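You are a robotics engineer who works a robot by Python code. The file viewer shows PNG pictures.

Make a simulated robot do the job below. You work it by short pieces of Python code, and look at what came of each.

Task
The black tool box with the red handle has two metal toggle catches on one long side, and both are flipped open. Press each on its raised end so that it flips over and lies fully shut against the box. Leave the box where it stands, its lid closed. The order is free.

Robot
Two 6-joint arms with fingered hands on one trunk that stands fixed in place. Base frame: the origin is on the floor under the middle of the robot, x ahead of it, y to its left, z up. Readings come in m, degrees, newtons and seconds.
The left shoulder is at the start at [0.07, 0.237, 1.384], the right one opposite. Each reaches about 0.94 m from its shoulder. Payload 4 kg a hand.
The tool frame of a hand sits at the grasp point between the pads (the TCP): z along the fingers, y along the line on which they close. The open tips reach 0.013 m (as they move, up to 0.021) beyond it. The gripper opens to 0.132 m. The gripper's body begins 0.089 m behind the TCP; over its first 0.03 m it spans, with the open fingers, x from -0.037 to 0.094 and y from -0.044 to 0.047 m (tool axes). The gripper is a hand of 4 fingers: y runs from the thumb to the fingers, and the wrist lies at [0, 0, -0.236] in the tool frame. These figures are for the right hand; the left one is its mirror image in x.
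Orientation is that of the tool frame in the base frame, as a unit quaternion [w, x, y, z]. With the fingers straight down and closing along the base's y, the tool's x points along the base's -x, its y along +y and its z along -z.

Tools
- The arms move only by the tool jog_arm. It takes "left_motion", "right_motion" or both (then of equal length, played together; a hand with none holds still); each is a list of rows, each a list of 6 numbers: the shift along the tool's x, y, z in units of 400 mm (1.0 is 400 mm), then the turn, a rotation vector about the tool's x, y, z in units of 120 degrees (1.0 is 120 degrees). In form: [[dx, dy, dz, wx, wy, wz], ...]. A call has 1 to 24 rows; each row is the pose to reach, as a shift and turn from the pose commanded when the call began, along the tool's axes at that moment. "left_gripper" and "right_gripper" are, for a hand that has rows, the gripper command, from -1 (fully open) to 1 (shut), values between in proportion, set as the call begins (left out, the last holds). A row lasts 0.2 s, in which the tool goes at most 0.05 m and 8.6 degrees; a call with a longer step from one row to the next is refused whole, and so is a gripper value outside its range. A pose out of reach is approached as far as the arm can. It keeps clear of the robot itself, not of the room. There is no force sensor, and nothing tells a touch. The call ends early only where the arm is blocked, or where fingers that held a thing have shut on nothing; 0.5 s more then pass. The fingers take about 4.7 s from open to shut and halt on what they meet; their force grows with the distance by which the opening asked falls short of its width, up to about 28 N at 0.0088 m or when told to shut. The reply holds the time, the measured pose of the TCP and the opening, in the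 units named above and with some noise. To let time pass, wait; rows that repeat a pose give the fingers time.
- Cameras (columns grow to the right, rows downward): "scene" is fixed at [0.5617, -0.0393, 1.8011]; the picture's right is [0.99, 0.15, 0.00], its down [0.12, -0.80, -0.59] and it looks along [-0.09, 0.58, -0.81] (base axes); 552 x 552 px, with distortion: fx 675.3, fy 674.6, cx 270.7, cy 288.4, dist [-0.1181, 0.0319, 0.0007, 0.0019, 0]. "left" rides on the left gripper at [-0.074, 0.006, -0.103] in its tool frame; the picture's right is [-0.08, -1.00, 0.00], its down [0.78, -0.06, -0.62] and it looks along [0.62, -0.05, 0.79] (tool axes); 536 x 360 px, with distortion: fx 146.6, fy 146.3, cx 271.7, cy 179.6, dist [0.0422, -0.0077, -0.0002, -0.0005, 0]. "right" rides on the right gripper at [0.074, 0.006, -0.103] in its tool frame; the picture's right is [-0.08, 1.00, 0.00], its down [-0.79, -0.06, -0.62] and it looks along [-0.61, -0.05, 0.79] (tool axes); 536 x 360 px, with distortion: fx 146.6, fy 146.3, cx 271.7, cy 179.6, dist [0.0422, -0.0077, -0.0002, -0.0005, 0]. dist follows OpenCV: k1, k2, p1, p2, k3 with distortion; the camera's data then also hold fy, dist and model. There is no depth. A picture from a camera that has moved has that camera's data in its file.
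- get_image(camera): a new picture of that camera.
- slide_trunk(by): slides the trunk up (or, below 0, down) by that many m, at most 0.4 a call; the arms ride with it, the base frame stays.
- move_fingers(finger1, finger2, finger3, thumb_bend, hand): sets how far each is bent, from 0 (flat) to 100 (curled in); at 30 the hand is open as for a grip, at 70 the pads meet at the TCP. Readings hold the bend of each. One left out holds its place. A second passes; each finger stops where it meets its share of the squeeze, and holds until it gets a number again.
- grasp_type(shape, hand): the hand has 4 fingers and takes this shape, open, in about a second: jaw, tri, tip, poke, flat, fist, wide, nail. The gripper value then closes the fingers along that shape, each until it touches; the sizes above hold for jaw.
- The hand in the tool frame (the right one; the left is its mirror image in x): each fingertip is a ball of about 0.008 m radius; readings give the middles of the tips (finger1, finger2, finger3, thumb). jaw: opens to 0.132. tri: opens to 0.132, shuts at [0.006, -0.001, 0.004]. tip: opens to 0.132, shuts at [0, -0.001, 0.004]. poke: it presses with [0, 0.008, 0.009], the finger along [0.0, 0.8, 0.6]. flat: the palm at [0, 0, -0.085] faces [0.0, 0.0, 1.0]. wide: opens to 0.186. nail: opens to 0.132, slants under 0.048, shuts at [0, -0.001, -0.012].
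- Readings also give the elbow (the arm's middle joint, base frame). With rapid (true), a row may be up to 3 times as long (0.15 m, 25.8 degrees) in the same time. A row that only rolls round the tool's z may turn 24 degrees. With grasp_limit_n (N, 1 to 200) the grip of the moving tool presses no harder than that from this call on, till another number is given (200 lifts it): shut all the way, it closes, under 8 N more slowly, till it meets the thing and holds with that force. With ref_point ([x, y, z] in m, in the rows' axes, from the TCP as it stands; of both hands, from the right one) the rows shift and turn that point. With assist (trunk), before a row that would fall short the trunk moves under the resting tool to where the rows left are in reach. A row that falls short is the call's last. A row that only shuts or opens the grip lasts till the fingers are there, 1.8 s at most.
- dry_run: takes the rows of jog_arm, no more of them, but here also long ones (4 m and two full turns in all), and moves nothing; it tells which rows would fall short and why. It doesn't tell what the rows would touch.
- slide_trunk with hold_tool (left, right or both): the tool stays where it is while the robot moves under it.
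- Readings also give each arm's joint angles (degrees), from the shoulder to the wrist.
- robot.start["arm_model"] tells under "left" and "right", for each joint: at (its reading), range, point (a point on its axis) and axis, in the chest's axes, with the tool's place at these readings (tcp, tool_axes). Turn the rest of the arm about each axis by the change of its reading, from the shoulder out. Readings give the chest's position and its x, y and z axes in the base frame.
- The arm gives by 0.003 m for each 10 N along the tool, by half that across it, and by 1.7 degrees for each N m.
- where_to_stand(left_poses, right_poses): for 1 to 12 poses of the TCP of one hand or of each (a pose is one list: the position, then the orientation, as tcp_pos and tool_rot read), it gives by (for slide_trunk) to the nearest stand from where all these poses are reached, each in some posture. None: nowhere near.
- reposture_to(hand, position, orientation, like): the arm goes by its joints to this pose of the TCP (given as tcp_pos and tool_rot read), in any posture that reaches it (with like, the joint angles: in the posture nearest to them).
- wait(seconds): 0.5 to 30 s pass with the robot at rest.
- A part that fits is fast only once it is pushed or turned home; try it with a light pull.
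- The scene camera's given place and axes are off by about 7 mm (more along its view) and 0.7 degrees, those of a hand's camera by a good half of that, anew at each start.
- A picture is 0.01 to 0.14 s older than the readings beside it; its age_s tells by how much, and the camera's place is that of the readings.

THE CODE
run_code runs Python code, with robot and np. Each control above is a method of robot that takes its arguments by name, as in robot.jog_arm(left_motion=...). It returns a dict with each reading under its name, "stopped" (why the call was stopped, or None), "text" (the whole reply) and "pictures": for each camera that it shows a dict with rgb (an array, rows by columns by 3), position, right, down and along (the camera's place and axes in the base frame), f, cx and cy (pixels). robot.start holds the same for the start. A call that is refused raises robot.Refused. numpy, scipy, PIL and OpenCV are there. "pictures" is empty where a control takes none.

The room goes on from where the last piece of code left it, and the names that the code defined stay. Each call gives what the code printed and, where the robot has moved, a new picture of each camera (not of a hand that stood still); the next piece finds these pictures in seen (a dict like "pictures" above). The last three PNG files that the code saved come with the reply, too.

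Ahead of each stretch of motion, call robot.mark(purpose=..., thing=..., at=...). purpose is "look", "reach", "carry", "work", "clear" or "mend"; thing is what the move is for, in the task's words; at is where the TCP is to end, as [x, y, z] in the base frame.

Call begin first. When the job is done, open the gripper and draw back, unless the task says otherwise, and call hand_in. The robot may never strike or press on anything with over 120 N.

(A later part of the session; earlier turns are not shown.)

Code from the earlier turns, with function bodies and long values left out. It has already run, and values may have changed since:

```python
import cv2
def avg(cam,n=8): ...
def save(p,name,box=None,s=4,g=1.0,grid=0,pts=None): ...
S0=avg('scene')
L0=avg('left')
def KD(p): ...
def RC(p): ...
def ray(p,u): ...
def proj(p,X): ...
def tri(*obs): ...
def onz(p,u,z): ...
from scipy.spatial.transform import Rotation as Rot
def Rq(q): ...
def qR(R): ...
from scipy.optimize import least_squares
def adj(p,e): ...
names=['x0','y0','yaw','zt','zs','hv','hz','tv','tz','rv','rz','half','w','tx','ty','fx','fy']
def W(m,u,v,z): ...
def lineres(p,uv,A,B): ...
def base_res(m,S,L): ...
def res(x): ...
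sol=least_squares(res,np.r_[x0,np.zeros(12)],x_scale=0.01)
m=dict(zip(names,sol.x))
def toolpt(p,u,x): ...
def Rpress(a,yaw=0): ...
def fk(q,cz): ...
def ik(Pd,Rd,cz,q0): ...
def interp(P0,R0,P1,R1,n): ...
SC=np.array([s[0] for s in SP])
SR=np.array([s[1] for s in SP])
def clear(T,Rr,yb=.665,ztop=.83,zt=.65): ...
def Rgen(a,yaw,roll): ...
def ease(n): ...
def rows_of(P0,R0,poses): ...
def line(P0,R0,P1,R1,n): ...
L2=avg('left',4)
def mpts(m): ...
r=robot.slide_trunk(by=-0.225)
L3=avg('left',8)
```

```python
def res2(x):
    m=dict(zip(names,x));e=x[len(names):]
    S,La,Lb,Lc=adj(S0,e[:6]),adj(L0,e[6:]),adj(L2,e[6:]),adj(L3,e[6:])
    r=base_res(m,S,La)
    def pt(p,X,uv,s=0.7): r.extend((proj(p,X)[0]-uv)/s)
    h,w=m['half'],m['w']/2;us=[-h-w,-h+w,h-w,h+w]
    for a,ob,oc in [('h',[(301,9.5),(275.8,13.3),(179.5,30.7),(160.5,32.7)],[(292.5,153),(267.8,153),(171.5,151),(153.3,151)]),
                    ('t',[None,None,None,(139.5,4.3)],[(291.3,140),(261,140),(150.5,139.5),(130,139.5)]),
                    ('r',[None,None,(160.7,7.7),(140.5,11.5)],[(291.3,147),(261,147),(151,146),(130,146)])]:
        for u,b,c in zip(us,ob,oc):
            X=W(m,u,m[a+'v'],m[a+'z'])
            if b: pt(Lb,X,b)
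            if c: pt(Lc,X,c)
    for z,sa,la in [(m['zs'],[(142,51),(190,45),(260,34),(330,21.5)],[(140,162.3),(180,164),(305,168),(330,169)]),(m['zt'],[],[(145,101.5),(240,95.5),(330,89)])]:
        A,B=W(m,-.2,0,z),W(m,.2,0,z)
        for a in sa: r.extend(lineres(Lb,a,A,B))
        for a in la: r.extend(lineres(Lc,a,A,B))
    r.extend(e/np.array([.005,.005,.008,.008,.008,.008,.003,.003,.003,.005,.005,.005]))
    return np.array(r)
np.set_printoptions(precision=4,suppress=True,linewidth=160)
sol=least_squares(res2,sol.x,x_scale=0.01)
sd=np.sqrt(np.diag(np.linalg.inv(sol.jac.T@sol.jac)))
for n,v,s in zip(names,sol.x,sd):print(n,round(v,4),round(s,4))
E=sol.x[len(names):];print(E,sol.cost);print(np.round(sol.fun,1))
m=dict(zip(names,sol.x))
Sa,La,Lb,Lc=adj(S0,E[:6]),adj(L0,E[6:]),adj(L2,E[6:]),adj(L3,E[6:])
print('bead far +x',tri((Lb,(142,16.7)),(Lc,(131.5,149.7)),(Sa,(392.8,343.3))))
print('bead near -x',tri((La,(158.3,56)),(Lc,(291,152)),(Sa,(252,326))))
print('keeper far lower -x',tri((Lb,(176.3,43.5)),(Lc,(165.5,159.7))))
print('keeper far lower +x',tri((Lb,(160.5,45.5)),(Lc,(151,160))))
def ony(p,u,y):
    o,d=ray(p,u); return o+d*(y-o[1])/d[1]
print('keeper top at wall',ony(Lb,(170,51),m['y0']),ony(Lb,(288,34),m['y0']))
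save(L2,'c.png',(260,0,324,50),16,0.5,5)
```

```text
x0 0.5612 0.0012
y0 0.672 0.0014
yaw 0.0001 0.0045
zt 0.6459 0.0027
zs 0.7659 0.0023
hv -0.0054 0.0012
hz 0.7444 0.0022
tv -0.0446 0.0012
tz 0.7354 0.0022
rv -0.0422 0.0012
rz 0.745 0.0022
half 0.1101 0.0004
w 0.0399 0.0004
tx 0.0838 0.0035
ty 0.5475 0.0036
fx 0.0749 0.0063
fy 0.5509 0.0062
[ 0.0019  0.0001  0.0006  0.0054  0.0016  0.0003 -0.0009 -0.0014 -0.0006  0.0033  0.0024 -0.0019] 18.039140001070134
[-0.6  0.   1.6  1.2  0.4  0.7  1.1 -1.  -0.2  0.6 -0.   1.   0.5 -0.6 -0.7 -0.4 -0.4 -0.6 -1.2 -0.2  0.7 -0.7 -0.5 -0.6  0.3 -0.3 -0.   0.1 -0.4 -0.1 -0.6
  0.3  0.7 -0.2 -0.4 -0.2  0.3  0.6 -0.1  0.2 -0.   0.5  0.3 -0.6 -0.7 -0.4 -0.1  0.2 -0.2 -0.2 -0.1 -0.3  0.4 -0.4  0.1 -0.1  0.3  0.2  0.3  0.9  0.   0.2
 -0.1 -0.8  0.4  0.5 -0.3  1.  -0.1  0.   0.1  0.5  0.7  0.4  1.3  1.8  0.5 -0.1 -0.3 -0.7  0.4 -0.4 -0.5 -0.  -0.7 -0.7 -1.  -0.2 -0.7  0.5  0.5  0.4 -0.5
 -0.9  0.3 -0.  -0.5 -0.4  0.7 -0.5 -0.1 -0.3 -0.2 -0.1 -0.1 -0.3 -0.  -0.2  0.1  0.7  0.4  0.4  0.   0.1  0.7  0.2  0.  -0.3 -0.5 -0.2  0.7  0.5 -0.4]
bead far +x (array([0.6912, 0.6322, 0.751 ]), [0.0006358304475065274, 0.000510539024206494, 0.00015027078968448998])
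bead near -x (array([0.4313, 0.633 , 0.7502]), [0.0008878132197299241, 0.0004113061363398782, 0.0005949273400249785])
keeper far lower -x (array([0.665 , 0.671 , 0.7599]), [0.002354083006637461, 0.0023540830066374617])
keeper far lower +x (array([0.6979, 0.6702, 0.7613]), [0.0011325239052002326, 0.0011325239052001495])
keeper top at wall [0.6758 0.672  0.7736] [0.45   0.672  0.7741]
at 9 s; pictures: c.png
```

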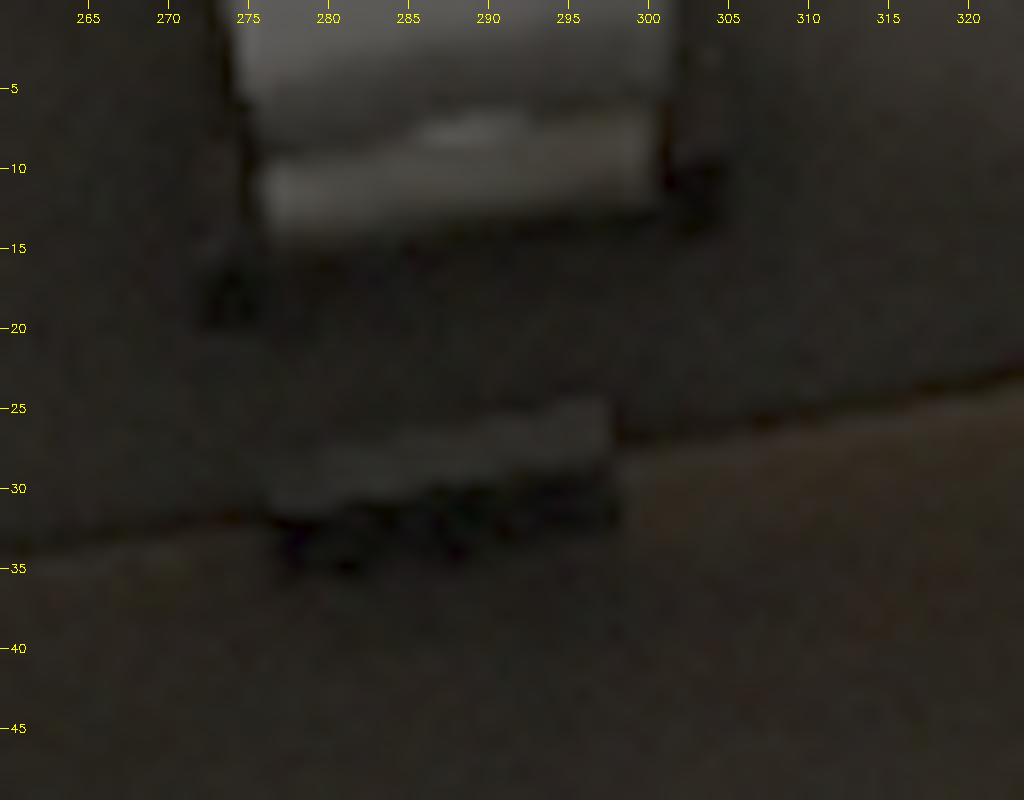

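```python
def onx(p,u,x):
    o,d=ray(p,u); return o+d*(x-o[0])/d[0]
xe=m['x0']+m['half']-m['w']/2
for n,p,u in [('plate out',Lc,(155,145.8)),('plate in',Lc,(171,147.5)),('barrel',Lc,(170.5,151)),('lip low',Lc,(150,140)),('lip top',Lc,(150.5,146)),('hook',Lc,(152.5,150)),('plate out',Lb,(164,11)),('plate in',Lb,(178,26)),('barrel',Lb,(178.5,30.5))]:
    print(n,onx(p,u,xe))
RU=Rgen(66,-8,90);print(RU@[0,.8,.6])
cz=r['chest position'][2]
P=np.array(r['left_tcp_pos']);R=Rq(r['left_tool_rot']);TIP=np.array(r['left_fingertips'][3])
q=np.array(r['left_joint angles'])
path=line(P,R,np.array([.451,.604,.718])-RU@TIP,RU,14)
for p_,R_ in path:
    q,e=ik(p_,R_,cz,q);C=p_+SC@R_.T;print(p_,q.round(0),round(e,4),(C[:,1]+SR).max().round(3),(C[:,2]-SR).min().round(3))
for T in [(.451,.64,.72),(.451,.63,.75),(.451,.656,.77),(.451,.59,.76),(.671,.60,.718),(.671,.64,.72),(.671,.66,.77)]:
    q,e=ik(np.array(T),RU,cz,q);print('  ',T,q.round(0),round(e,4),fk(q,cz)[2][3])
print(robot.dry_run(left_motion=rows_of(P,R,path))['text'])
```

```text
plate out [0.6513 0.6356 0.743 ]
plate in [0.6513 0.664  0.7381]
barrel [0.6513 0.6636 0.7446]
lip low [0.6513 0.6273 0.7362]
lip top [0.6513 0.6288 0.7453]
hook [0.6513 0.6323 0.7508]
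plate out [0.6513 0.636  0.744 ]
plate in [0.6513 0.6629 0.7392]
barrel [0.6513 0.6644 0.7458]
[0.1216 0.865  0.4868]
[0.4405 0.5672 0.7857] [ -8.  41.   0. 116. -10. -99.  -5.] 0.0 0.574 0.773
[0.4411 0.5691 0.782 ] [ -8.  40.   0. 116. -11. -98.  -0.] 0.0 0.575 0.768
[0.4419 0.5719 0.7764] [ -9.  39.   0. 115. -14. -96.   8.] 0.0 0.577 0.762
[0.4428 0.5747 0.7707] [ -9.  38.   0. 114. -17. -94.  15.] 0.0 0.579 0.756
[0.4437 0.5776 0.7651] [-10.  36.   0. 112. -20. -92.  23.] 0.0 0.582 0.752
[0.4446 0.5804 0.7595] [ -9.  35.   0. 111. -23. -91.  31.] 0.0 0.586 0.747
[0.4454 0.5832 0.7539] [ -9.  33.   0. 109. -26. -90.  38.] 0.0 0.589 0.74
[0.4463 0.586  0.7483] [ -9.  32.   0. 107. -29. -88.  46.] 0.0 0.592 0.732
[0.4472 0.5888 0.7427] [ -8.  30.   0. 105. -32. -88.  54.] 0.0 0.595 0.723
[0.448  0.5916 0.737 ] [ -7.  29.   0. 103. -34. -87.  62.] 0.0 0.597 0.715
[0.4489 0.5944 0.7314] [ -6.  27.   0. 101. -37. -86.  70.] 0.0 0.599 0.708
[0.4498 0.5972 0.7258] [ -5.  26.   0.  99. -39. -86.  78.] 0.0 0.601 0.701
[0.4504 0.5991 0.7221] [ -4.  25.   0.  97. -40. -86.  84.] 0.0 0.602 0.696
[0.4506 0.6001 0.7202] [ -4.  25.   0.  96. -41. -86.  86.] 0.0 0.602 0.694
   (0.451, 0.64, 0.72) [ -4.  31.   0.  93. -35. -84.  89.] 0.0 [0.0797 0.4196 0.8506]
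   (0.451, 0.63, 0.75) [ -4.  32.   0.  99. -34. -88.  86.] 0.0 [0.0782 0.4267 0.8548]
   (0.451, 0.656, 0.77) [ -5.  38.   0.  99. -28. -89.  87.] 0.0 [0.0784 0.4561 0.8753]
   (0.451, 0.59, 0.76) [ -4.  27.   0. 103. -39. -91.  82.] 0.0 [0.079  0.3967 0.8381]
   (0.671, 0.6, 0.718) [ 41.  13.   0.  36. -58. -68.  94.] 0.0 [0.3203 0.3188 0.9156]
   (0.671, 0.64, 0.72) [ 44.  16.   0.  29. -58. -63.  96.] 0.0 [0.3318 0.3377 0.9355]
   (0.671, 0.66, 0.77) [ 41.  19.   0.  42. -52. -68.  85.] 0.0 [0.3157 0.3553 0.9261]
every row is in reach
left fingertips at the last pose, as now bent (base frame): [[0.469, 0.57, 0.742], [0.447, 0.573, 0.742], [0.424, 0.577, 0.742], [0.451, 0.602, 0.717]]
at 9 s; pictures: scene
```

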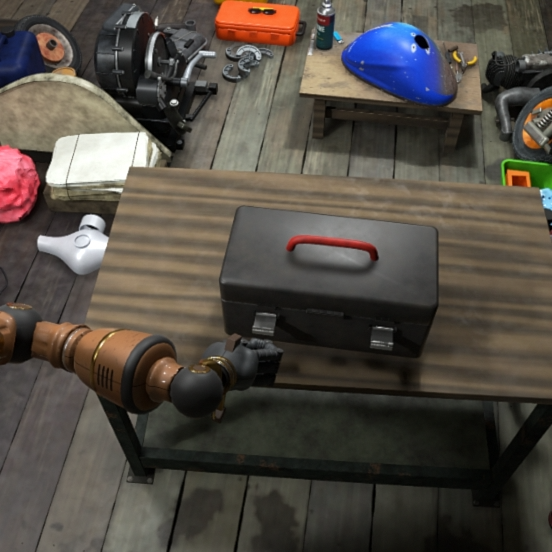

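```python
robot.mark(purpose="reach",thing="near toggle catch of the tool box",at=[float(v) for v in path[-1][0]])
r=robot.jog_arm(left_motion=rows_of(P,R,path))
def state(r):
    P=np.array(r['left_tcp_pos']);R=Rq(r['left_tool_rot']);t=np.array(r['left_fingertips'][3])
    print('t',r['t'],'stopped',r['stopped'],'tcp',P,'thumb',P+R@t,'in tool',t,'bend',r['left_bend'],'rot err',np.degrees(Rot.from_matrix(RU.T@R).as_rotvec()).round(2),'chest',r['chest position'])
    return P,R
P,R=state(r)
L4=avg('left',6);La4=adj(L4,E[6:])
save(L4,'b.png',(190,90,340,220),7,0.5,10,proj(La4,np.vstack([mpts(m),P+R@TIP])))
```

```text
t 12.2 stopped None tcp [0.4501 0.5996 0.7164] thumb [0.4505 0.6035 0.7142] in tool [ 0.0002 -0.0004  0.0045] bend [81.0, 80.0, 80.0, 34.0] rot err [ 0.22 -0.1   0.13] chest [0.001, 0.0012, 1.1599]
at 12 s; pictures: scene, left, b.png
```

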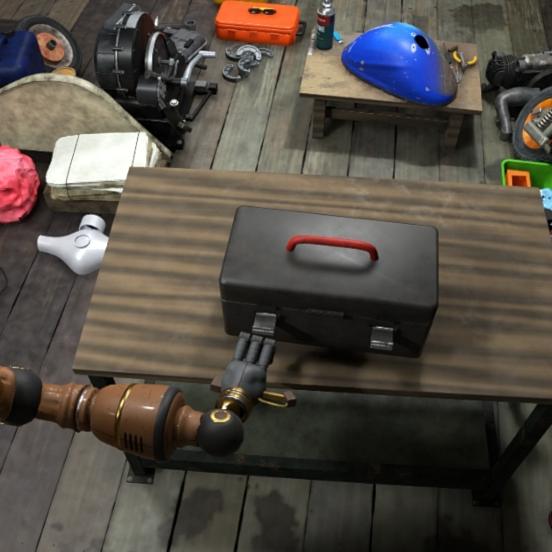

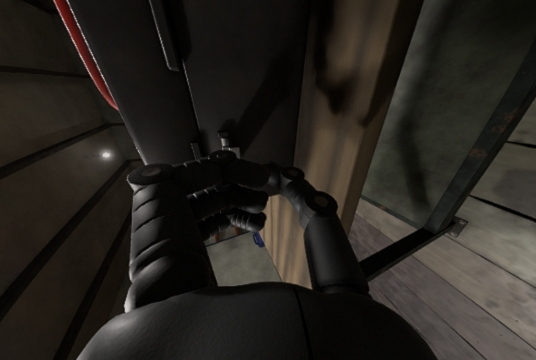

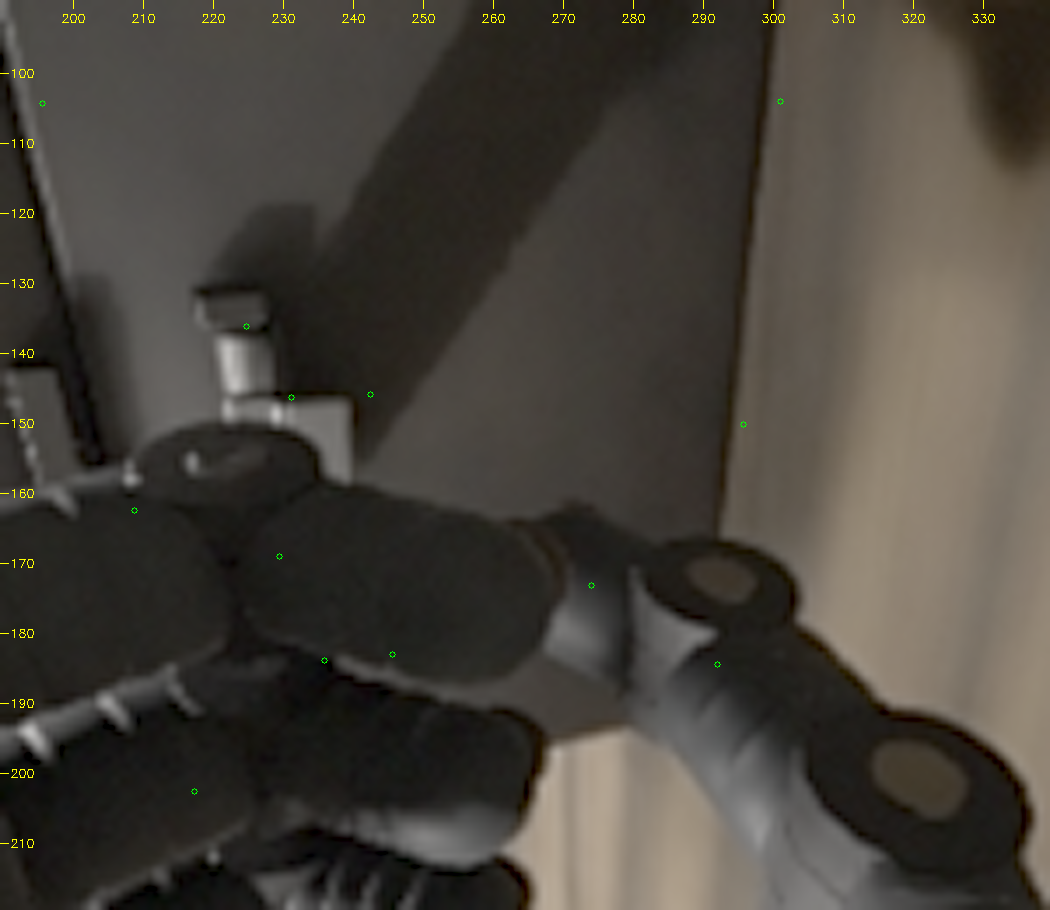

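```python
P4,R4=P,R
def res3(x):
    r=list(res2(x));m=dict(zip(names,x));e=x[len(names):];Ld=adj(L4,e[6:])
    def pt(p,X,uv,s=0.8): r.extend((proj(p,X)[0]-uv)/s)
    u=-m['half']+m['w']/2
    for a,uv in [('h',(223.5,137)),('t',(240,146.5)),('r',(229.5,147))]: pt(Ld,W(m,u,m[a+'v'],m[a+'z']),uv)
    for z,sa in [(m['zs'],[(187,100),(197.5,150)]),(m['zt'],[(299.5,95),(292.5,160)])]:
        for a in sa: r.extend(np.array(lineres(Ld,a,W(m,-.2,0,z),W(m,.2,0,z)))/(3 if z>.7 else 1))
    return np.array(r)
sol=least_squares(res3,sol.x,x_scale=0.01)
sd=np.sqrt(np.diag(np.linalg.inv(sol.jac.T@sol.jac)))
print([(n,round(float(v),4),round(float(s),4)) for n,v,s in zip(names,sol.x,sd)])
E=sol.x[len(names):];print(E,sol.cost,np.round(sol.fun[-10:],1));m=dict(zip(names,sol.x))
Lb,Lc,Ld=adj(L2,E[6:]),adj(L3,E[6:]),adj(L4,E[6:])
xe=m['x0']+m['half']-m['w']/2
for n,p,u in [('plate out',Lc,(155,145.8)),('plate in',Lc,(171,147.5)),('barrel',Lc,(171.5,150.5)),('lip low',Lc,(150,140)),('lip top',Lc,(150.5,146)),('hook',Lc,(152.5,150))]: print(n,onx(p,u,xe))
print('barrel',ony(Ld,(224.5,137),m['y0']-.006),ony(Ld,(220.5,137),m['y0']-.006),ony(Ld,(228.5,137),m['y0']-.006))
print('keeper',ony(Ld,(186.5,143),m['y0']-.005),ony(Ld,(193.5,143),m['y0']-.005))
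save(L4,'b.png',(130,0,340,200),5,0.5,10)
```

```text
[('x0', 0.56, 0.0006), ('y0', 0.6708, 0.0012), ('yaw', 0.0034, 0.0038), ('zt', 0.6486, 0.0013), ('zs', 0.7682, 0.0011), ('hv', -0.0047, 0.0012), ('hz', 0.7459, 0.0008), ('tv', -0.0439, 0.0012), ('tz', 0.737, 0.0008), ('rv', -0.0415, 0.0011), ('rz', 0.7465, 0.0008), ('half', 0.1101, 0.0004), ('w', 0.0398, 0.0004), ('tx', 0.0837, 0.0034), ('ty', 0.5452, 0.0034), ('fx', 0.0735, 0.006), ('fy', 0.5496, 0.0061)]
[ 0.003  -0.0002 -0.0003  0.0054 -0.0002 -0.0019 -0.0003 -0.0002 -0.0018  0.0021  0.0044 -0.0027] 21.78517721208435 [-0.5 -0.5  0.4 -0.2 -0.3 -0.4 -1.1 -1.5 -0.3 -0.4]
plate out [0.6502 0.6353 0.7447]
plate in [0.6502 0.6638 0.7397]
barrel [0.6502 0.6653 0.7448]
lip low [0.6502 0.627  0.7379]
lip top [0.6502 0.6284 0.7469]
hook [0.6502 0.6319 0.7524]
barrel [0.4695 0.6648 0.7447] [0.4699 0.6648 0.7488] [0.4692 0.6648 0.7404]
keeper [0.4662 0.6658 0.7819] [0.4656 0.6658 0.7757]
at 12 s; pictures: b.png
```

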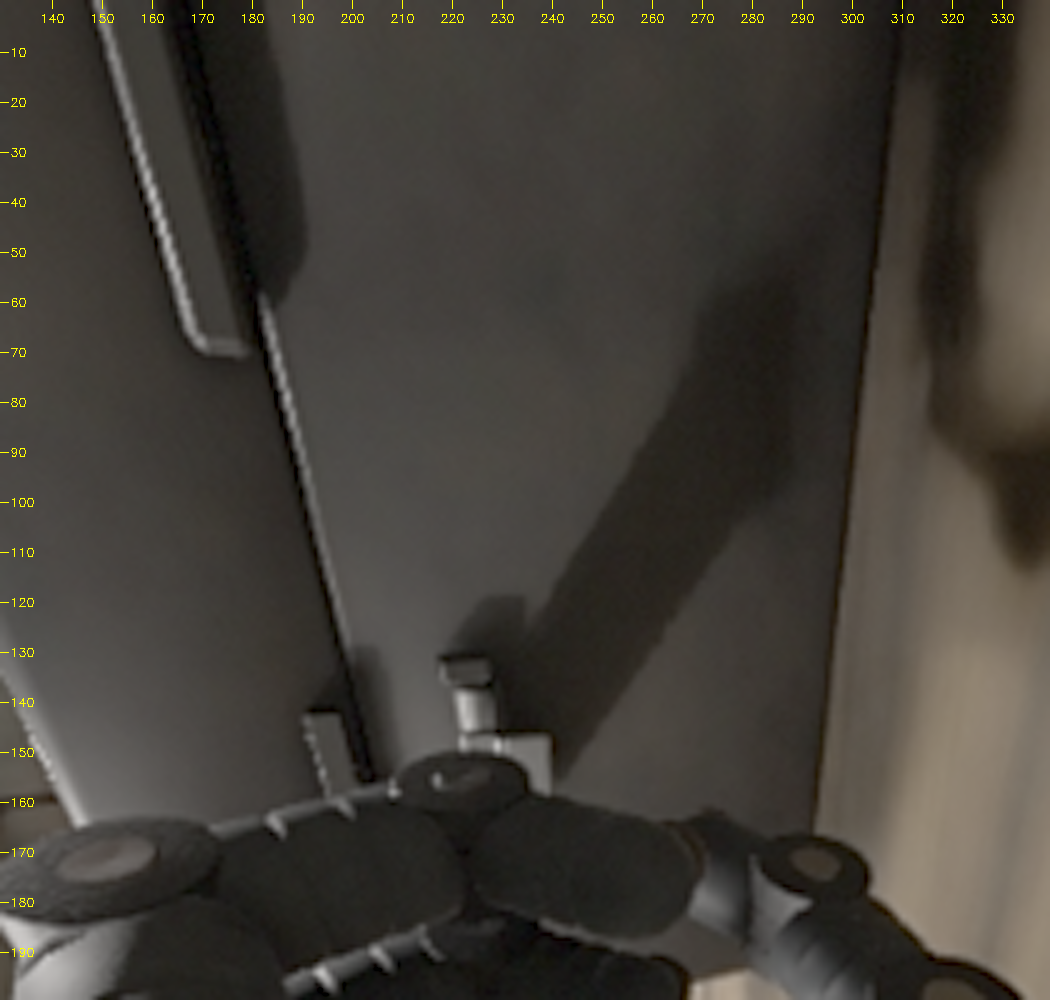

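```python
def arcpt(x,hy,hz,th,s=.032,n=.0216):
    t=np.radians(th);return np.array([x,hy-s*np.sin(t)-n*np.cos(t),hz+s*np.cos(t)-n*np.sin(t)])
def go(tips_):
    global r,P,R
    t0=P+R@TIP
    r=robot.jog_arm(left_motion=[list(map(float,np.r_[R.T@(np.array(t)-t0)/.4,0,0,0])) for t in tips_])
    print('aim',np.array(tips_[-1]));P,R=state(r)
xa=m['x0']-m['half'];hy,hz=.6647,.745
pts=[(xa,.608,.715),(xa,.616,.717),(xa,.624,.720),(xa,.628,.724)]+[arcpt(xa,hy,hz,t) for t in (80,72,64,56,48,40,32,24,17,11,6,2.5,0)]
robot.mark(purpose="work",thing="near toggle catch of the tool box",at=[float(v) for v in pts[-1]-R@TIP])
go(pts)
L5=avg('left',6);S5=avg('scene',4)
save(L5,'b.png',(200,90,350,210),7,0.5,10)
save(S5,'a.png',(205,260,445,400),4,0.55,10)
```

```text
aim [0.4499 0.6431 0.777 ]
t 15.7 stopped None tcp [0.4487 0.6381 0.7815] thumb [0.4491 0.642  0.7793] in tool [ 0.0002 -0.0004  0.0045] bend [81.0, 80.0, 80.0, 34.0] rot err [ 0.22 -0.1   0.13] chest [0.0008, 0.0013, 1.1599]
at 16 s; pictures: scene, left, b.png, a.png
```

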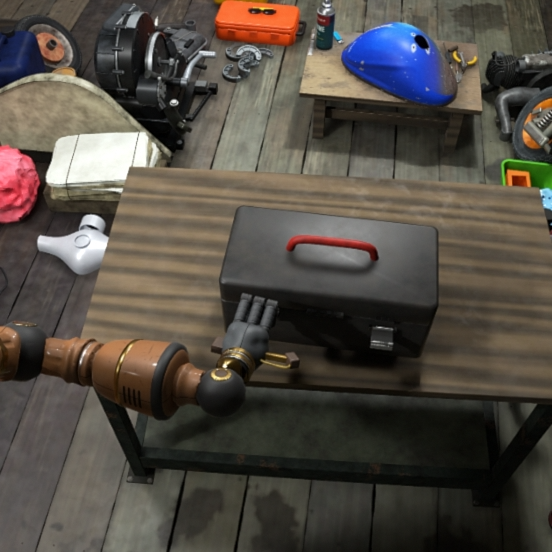

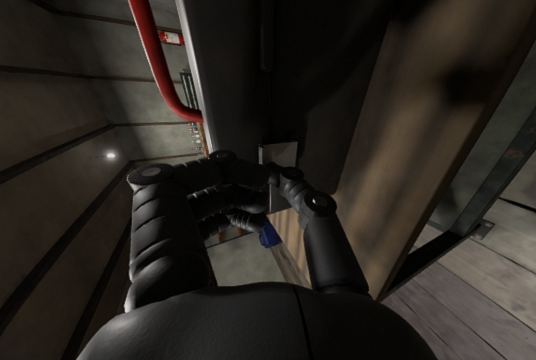

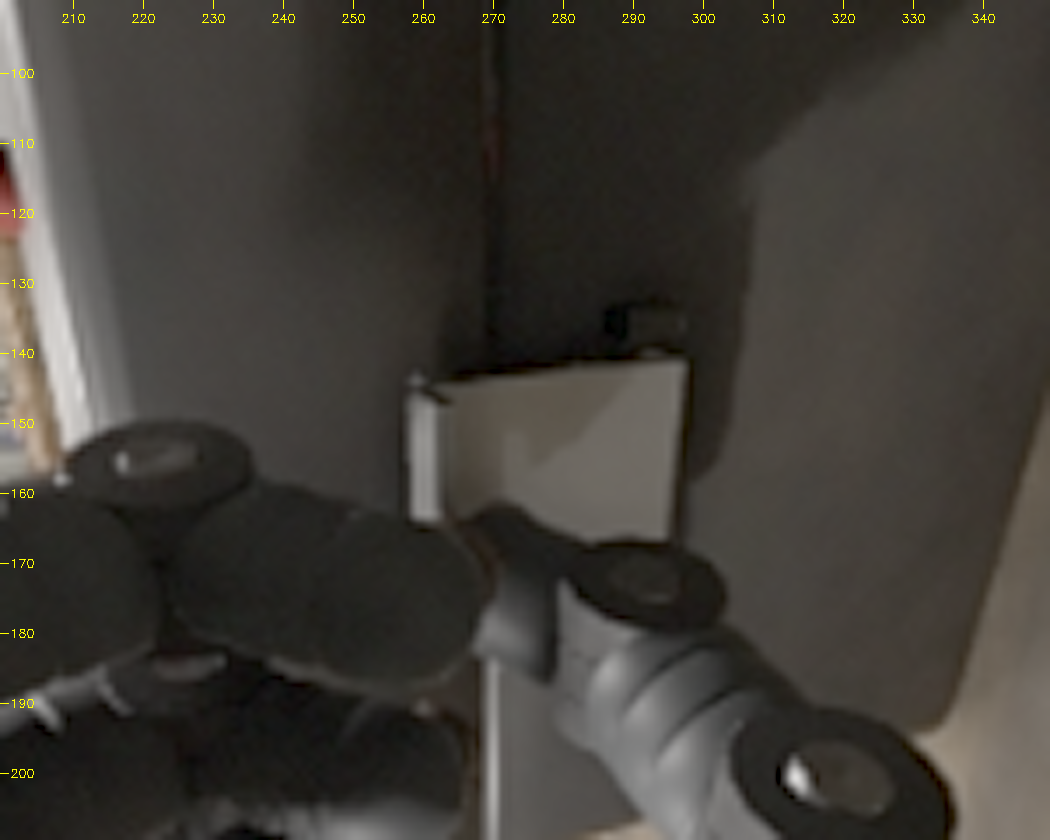

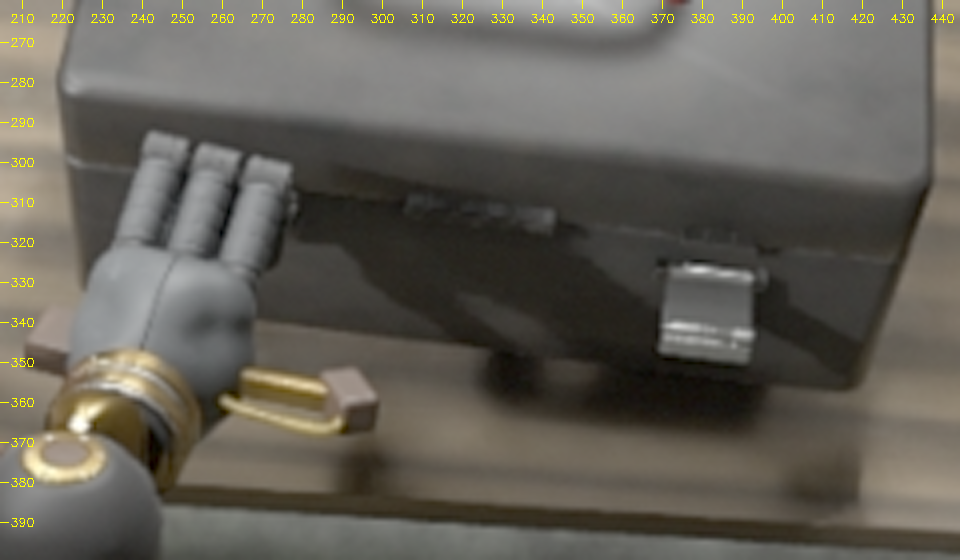

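```python
Le=adj(L5,E[6:])
save(L5,'b.png',(250,125,310,172),16,0.5,5)
xe=xa+m['w']/2
for n,u in [('plate low',(297.5,141)),('plate high',(264,144.3)),('lip',(260,146.3)),('hook',(259,143.3)),('barrel',(293,139.5))]: print(n,onx(Le,u,xe))
for th in (0,5,10,15,20):
    print(th,proj(Le,np.array([arcpt(xe,hy,hz,th,s,n) for s,n in [(0,0),(-.002,.007),(.0325,.007),(.0345,.0136)]])).round(1).tolist())
```

```text
plate low [0.4698 0.6556 0.7449]
plate high [0.4698 0.6575 0.7798]
lip [0.4698 0.6534 0.7852]
hook [0.4698 0.662  0.783 ]
barrel [0.4698 0.6619 0.7462]
0 [[292.6, 138.7], [297.9, 140.3], [266.2, 144.0], [267.1, 146.3]]
5 [[292.6, 138.7], [298.3, 140.2], [268.2, 144.8], [269.8, 147.2]]
10 [[292.6, 138.7], [298.7, 140.0], [270.4, 145.5], [272.8, 147.9]]
15 [[292.6, 138.7], [299.0, 139.9], [272.9, 146.2], [276.1, 148.6]]
20 [[292.6, 138.7], [299.2, 139.8], [275.6, 146.9], [279.6, 149.3]]
at 16 s; pictures: b.png
```

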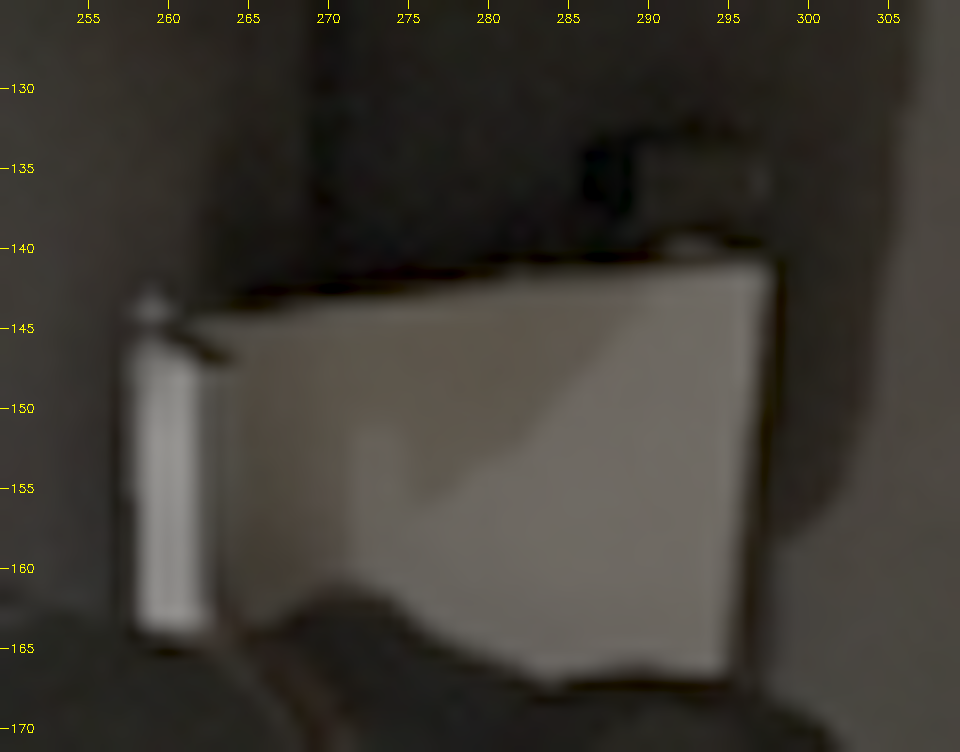

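```python
t0=P+R@TIP
robot.mark(purpose="work",thing="near toggle catch of the tool box",at=[float(v) for v in P+[0,.003,.0005]])
go([t0+[0,.0015,.0003],t0+[0,.003,.0005]])
L6=avg('left',6);S6=avg('scene',4)
save(L6,'b.png',(250,125,310,172),16,0.5,5)
Lf=adj(L6,E[6:])
print(proj(Lf,np.array([onx(Le,u,xe) for u in [(297.5,141),(264,144.3),(260,146.3),(259,143.3),(293,139.5)]])))
def boxshift(S):
    a=np.float32(S0['rgb'][195:275,225:445].mean(2));b=np.float32(S['rgb'][195:275,225:445].mean(2))
    return cv2.findTransformECC(a,b,np.eye(2,3,dtype=np.float32),cv2.MOTION_EUCLIDEAN)[1]
print(boxshift(S5),boxshift(S6))
```

```text
aim [0.4491 0.645  0.7798]
t 16.4 stopped None tcp [0.4487 0.6399 0.782 ] thumb [0.4491 0.6438 0.7798] in tool [ 0.0002 -0.0004  0.0045] bend [81.0, 80.0, 80.0, 34.0] rot err [ 0.22 -0.16  0.22] chest [0.0009, 0.0007, 1.1599]
[[298.9535 142.8988]
 [265.4511 146.3076]
 [261.4977 148.3852]
 [260.4028 145.2669]
 [294.389  141.3386]]
[[ 1.     -0.0001  0.0233]
 [ 0.0001  1.     -0.0086]] [[ 1.     -0.0002  0.0299]
 [ 0.0002  1.     -0.0605]]
at 16 s; pictures: scene, b.png
```

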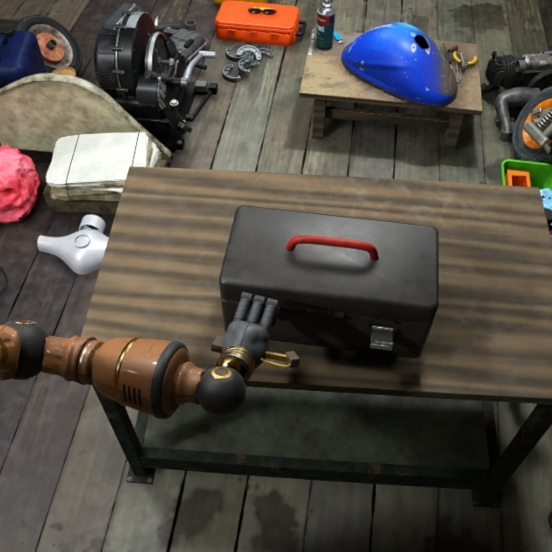

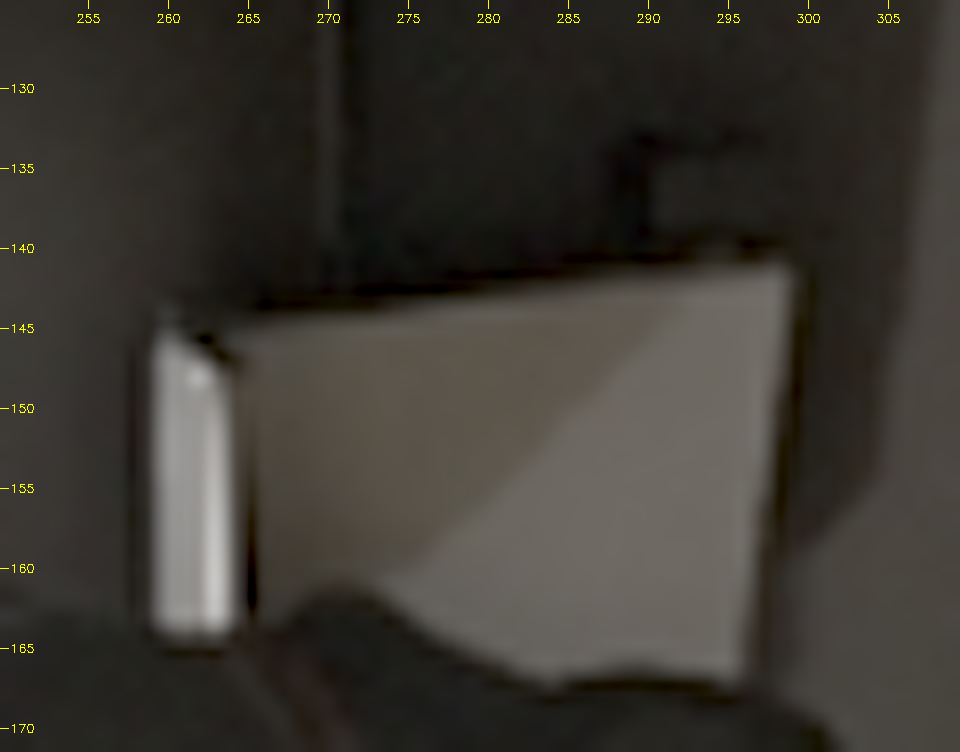

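```python
xb=m['x0']+m['half']
t0=P+R@TIP
def bez(C,n):
    C=np.array(C,float);u=np.linspace(0,1,400)[:,None]
    B=(1-u)**3*C[0]+3*u*(1-u)**2*C[1]+3*u*u*(1-u)*C[2]+u**3*C[3]
    s=np.r_[0,np.cumsum(np.linalg.norm(np.diff(B,axis=0),axis=1))];s/=s[-1]
    return [np.array([np.interp(t,s,B[:,k]) for k in range(3)]) for t in ease(n)]
pts=bez([t0,t0+[.0,-.06,-.005],(xb-.04,.585,.715),(xb,.607,.716)],14)
print(np.array(pts))
d=robot.dry_run(left_motion=[list(map(float,np.r_[R.T@(t-t0)/.4,0,0,0])) for t in pts])['text'];print(d)
if 'every row' in d:
    robot.mark(purpose="reach",thing="far toggle catch of the tool box",at=[float(v) for v in pts[-1]-R@TIP])
    go(pts)
    L7=avg('left',8);S7=avg('scene',6);Lg=adj(L7,E[6:]);Sa=adj(S0,E[:6])
    save(L7,'b.png',(180,110,330,300),5,0.5,10,proj(Lg,mpts(m)))
    save(S7,'a.png',(240,285,295,330),16,0.55,5)
    print(boxshift(S7))
    for th in (-5,0,5,10):
        print(th,proj(Sa,np.array([arcpt(xa+.02,hy,hz,th,s,n) for s,n in [(0,0),(-.002,.007),(.0365,-.0015),(.0365,.0045),(.0362,.0136)]])).round(1).tolist())
```

```text
[[0.4499 0.6369 0.7789]
 [0.4562 0.625  0.7759]
 [0.4719 0.6127 0.7698]
 [0.4903 0.6049 0.7632]
 [0.5096 0.5998 0.7568]
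 [0.5293 0.5964 0.7504]
 [0.5493 0.5943 0.7442]
 [0.5694 0.5933 0.7382]
 [0.5896 0.5933 0.7325]
 [0.6099 0.5943 0.7271]
 [0.6302 0.5964 0.7221]
 [0.6504 0.6001 0.718 ]
 [0.6637 0.6041 0.7162]
 [0.6701 0.607  0.716 ]]
every row is in reach
left fingertips at the last pose, as now bent (base frame): [[0.69, 0.577, 0.743], [0.667, 0.58, 0.743], [0.644, 0.583, 0.743], [0.671, 0.609, 0.718]]
aim [0.6701 0.607  0.716 ]
t 19.6 stopped None tcp [0.6713 0.6056 0.7182] thumb [0.6717 0.6095 0.716 ] in tool [ 0.0002 -0.0004  0.0045] bend [81.0, 80.0, 80.0, 34.0] rot err [ 0.22 -0.1   0.13] chest [0.001, 0.0012, 1.1599]
[[ 1.     -0.0002  0.0298]
 [ 0.0002  1.     -0.0594]]
-5 [[275.8, 316.0], [275.3, 319.6], [276.3, 303.0], [275.9, 305.5], [275.2, 309.3]]
0 [[275.8, 316.0], [275.3, 319.7], [276.1, 304.3], [275.6, 307.0], [274.9, 311.1]]
5 [[275.8, 316.0], [275.3, 319.8], [275.8, 305.7], [275.4, 308.5], [274.7, 312.9]]
10 [[275.8, 316.0], [275.3, 319.8], [275.6, 307.2], [275.1, 310.2], [274.4, 314.7]]
at 20 s; pictures: scene, left, b.png, a.png
```

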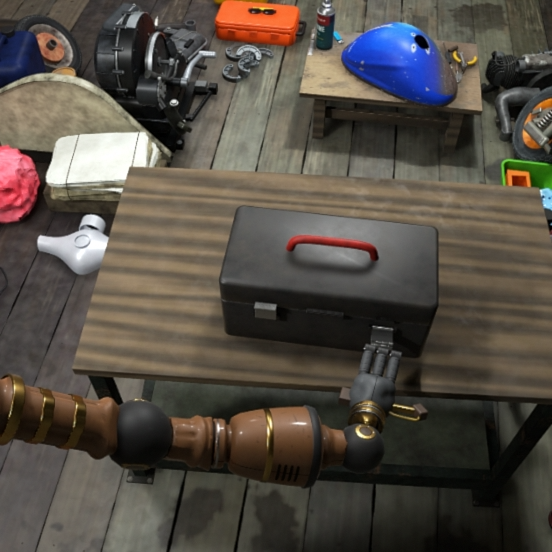

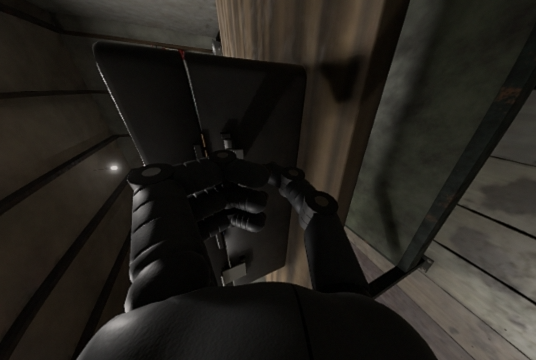

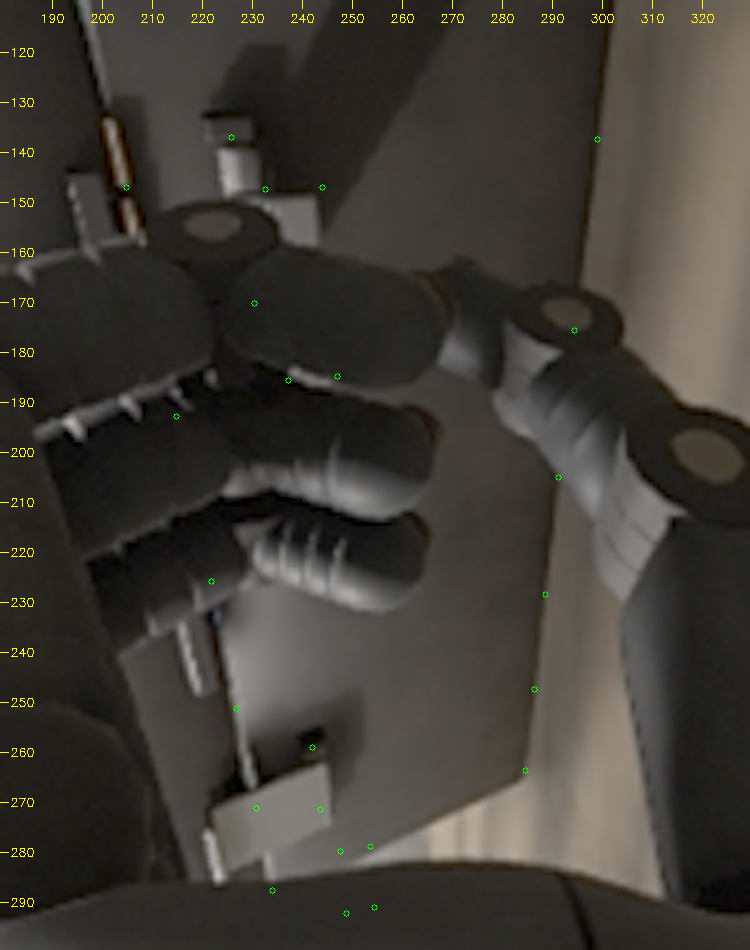

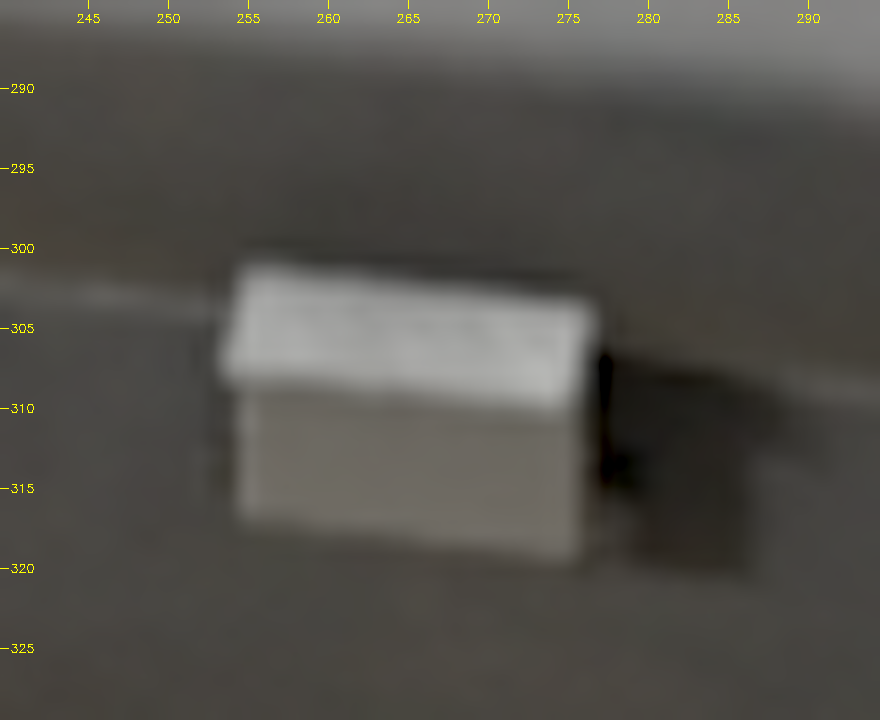

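```python
hy2,hz2=.665,.7455
pts=[(xb,.613,.7168),(xb,.619,.7185),(xb,.6245,.721),(xb,.628,.725)]+[arcpt(xb,hy2,hz2,t,s=.033) for t in (80,72,64,56,48,40,32,24,17,11,6,2.5,0)]
pts+=[pts[-1]+[0,.0013,0],pts[-1]+[0,.0025,0]]
robot.mark(purpose="work",thing="far toggle catch of the tool box",at=[float(v) for v in pts[-1]-R@TIP])
go(pts)
L8=avg('left',6);S8=avg('scene',4);print(boxshift(S8))
save(L8,'b.png',(250,125,310,172),16,0.5,5)
```

```text
aim [0.6701 0.6459 0.7785]
t 23.7 stopped None tcp [0.6687 0.641  0.7817] thumb [0.6691 0.6449 0.7795] in tool [ 0.0002 -0.0004  0.0045] bend [81.0, 80.0, 80.0, 34.0] rot err [ 0.22 -0.16  0.22] chest [0.0009, 0.0011, 1.1599]
[[ 1.     -0.0002  0.0299]
 [ 0.0002  1.     -0.0618]]
at 24 s; pictures: scene, left, b.png
```

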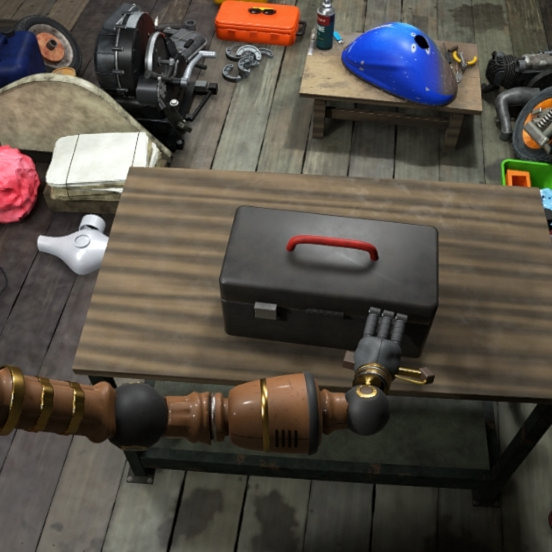

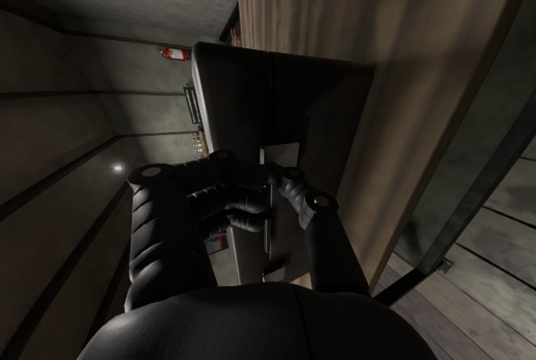

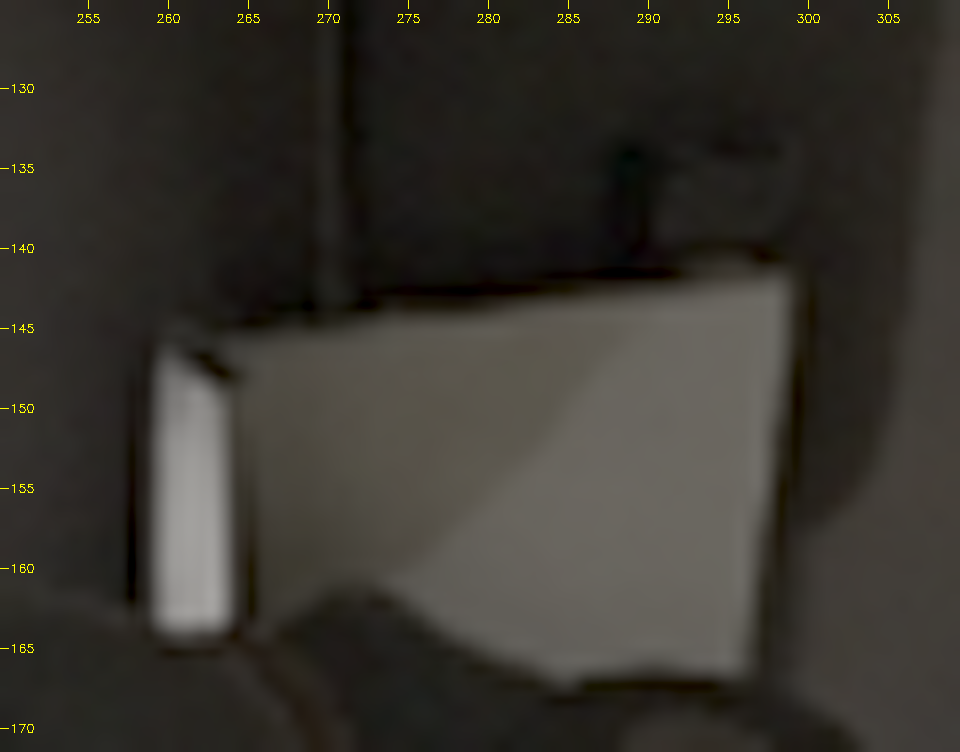

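```python
t0=P+R@TIP
pts=bez([t0,t0+[0,-.04,0],(.65,.56,.79),(.63,.53,.80)],8)
robot.mark(purpose="clear",thing="tool box",at=[float(v) for v in pts[-1]-R@TIP])
go(pts)
L9=avg('left',8);S9=avg('scene',8);print(boxshift(S9))
save(S9,'a.png',(235,280,415,350),6,0.55,10)
Lh=adj(L9,E[6:])
X=np.array([arcpt(x+d,hy,hz,0,s,n) for x in (xa,xb) for d in(-.02,.02) for s,n in [(-.002,.007),(.0375,.0045),(.0375,.0136)]])
save(L9,'b.png',(190,60,330,260),5,0.5,10,proj(Lh,X))
save(S9,'c.png',(360,300,415,345),16,0.55,5,proj(Sa,X))
```

```text
aim [0.63 0.53 0.8 ]
t 25.7 stopped None tcp [0.6291 0.5263 0.8002] thumb [0.6295 0.5302 0.798 ] in tool [ 0.0002 -0.0004  0.0045] bend [81.0, 80.0, 80.0, 34.0] rot err [ 0.22 -0.16  0.22] chest [0.0009, 0.0012, 1.1599]
[[ 1.     -0.0002  0.0305]
 [ 0.0002  1.     -0.06  ]]
at 26 s; pictures: scene, left, a.png, b.png, c.png
```

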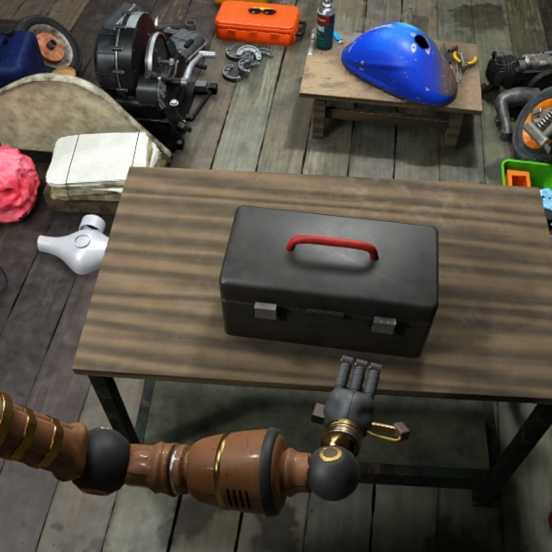

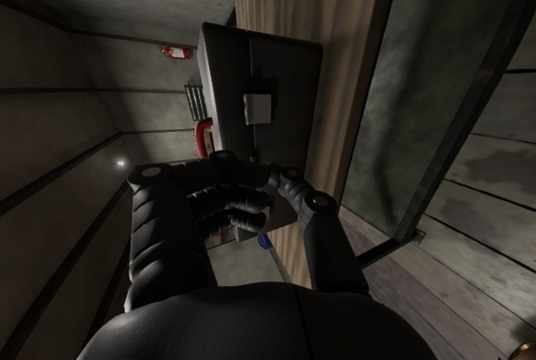

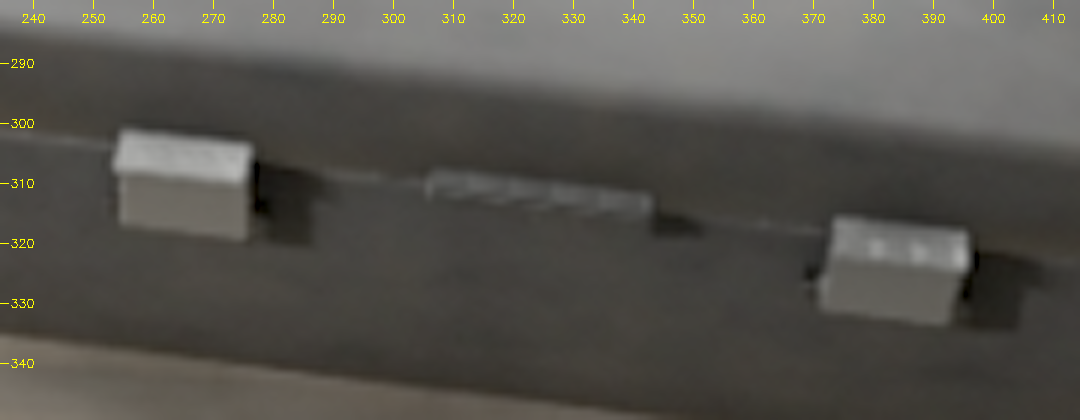

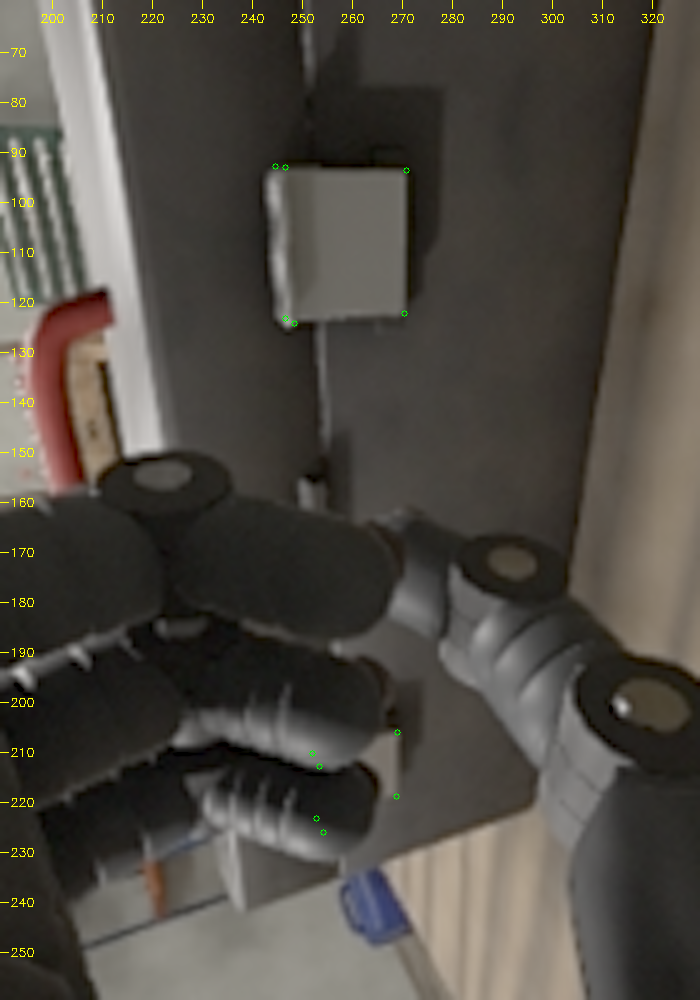

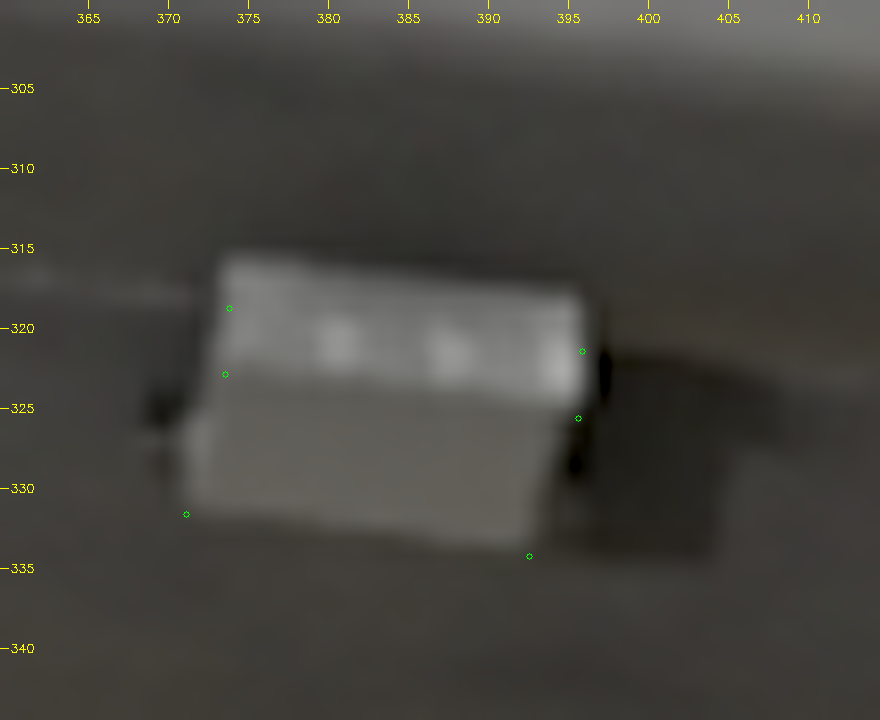

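```python
robot.mark(purpose="clear",thing="tool box",at=[float(v) for v in P])
r=robot.grasp_type(shape="jaw",hand="left");print(r['left_opening'],r['stopped'])
print(boxshift(avg('scene',3)))
```

```text
0.13 None
[[ 1.     -0.0002  0.029 ]
 [ 0.0002  1.     -0.0638]]
at 27 s; pictures: scene, left
```

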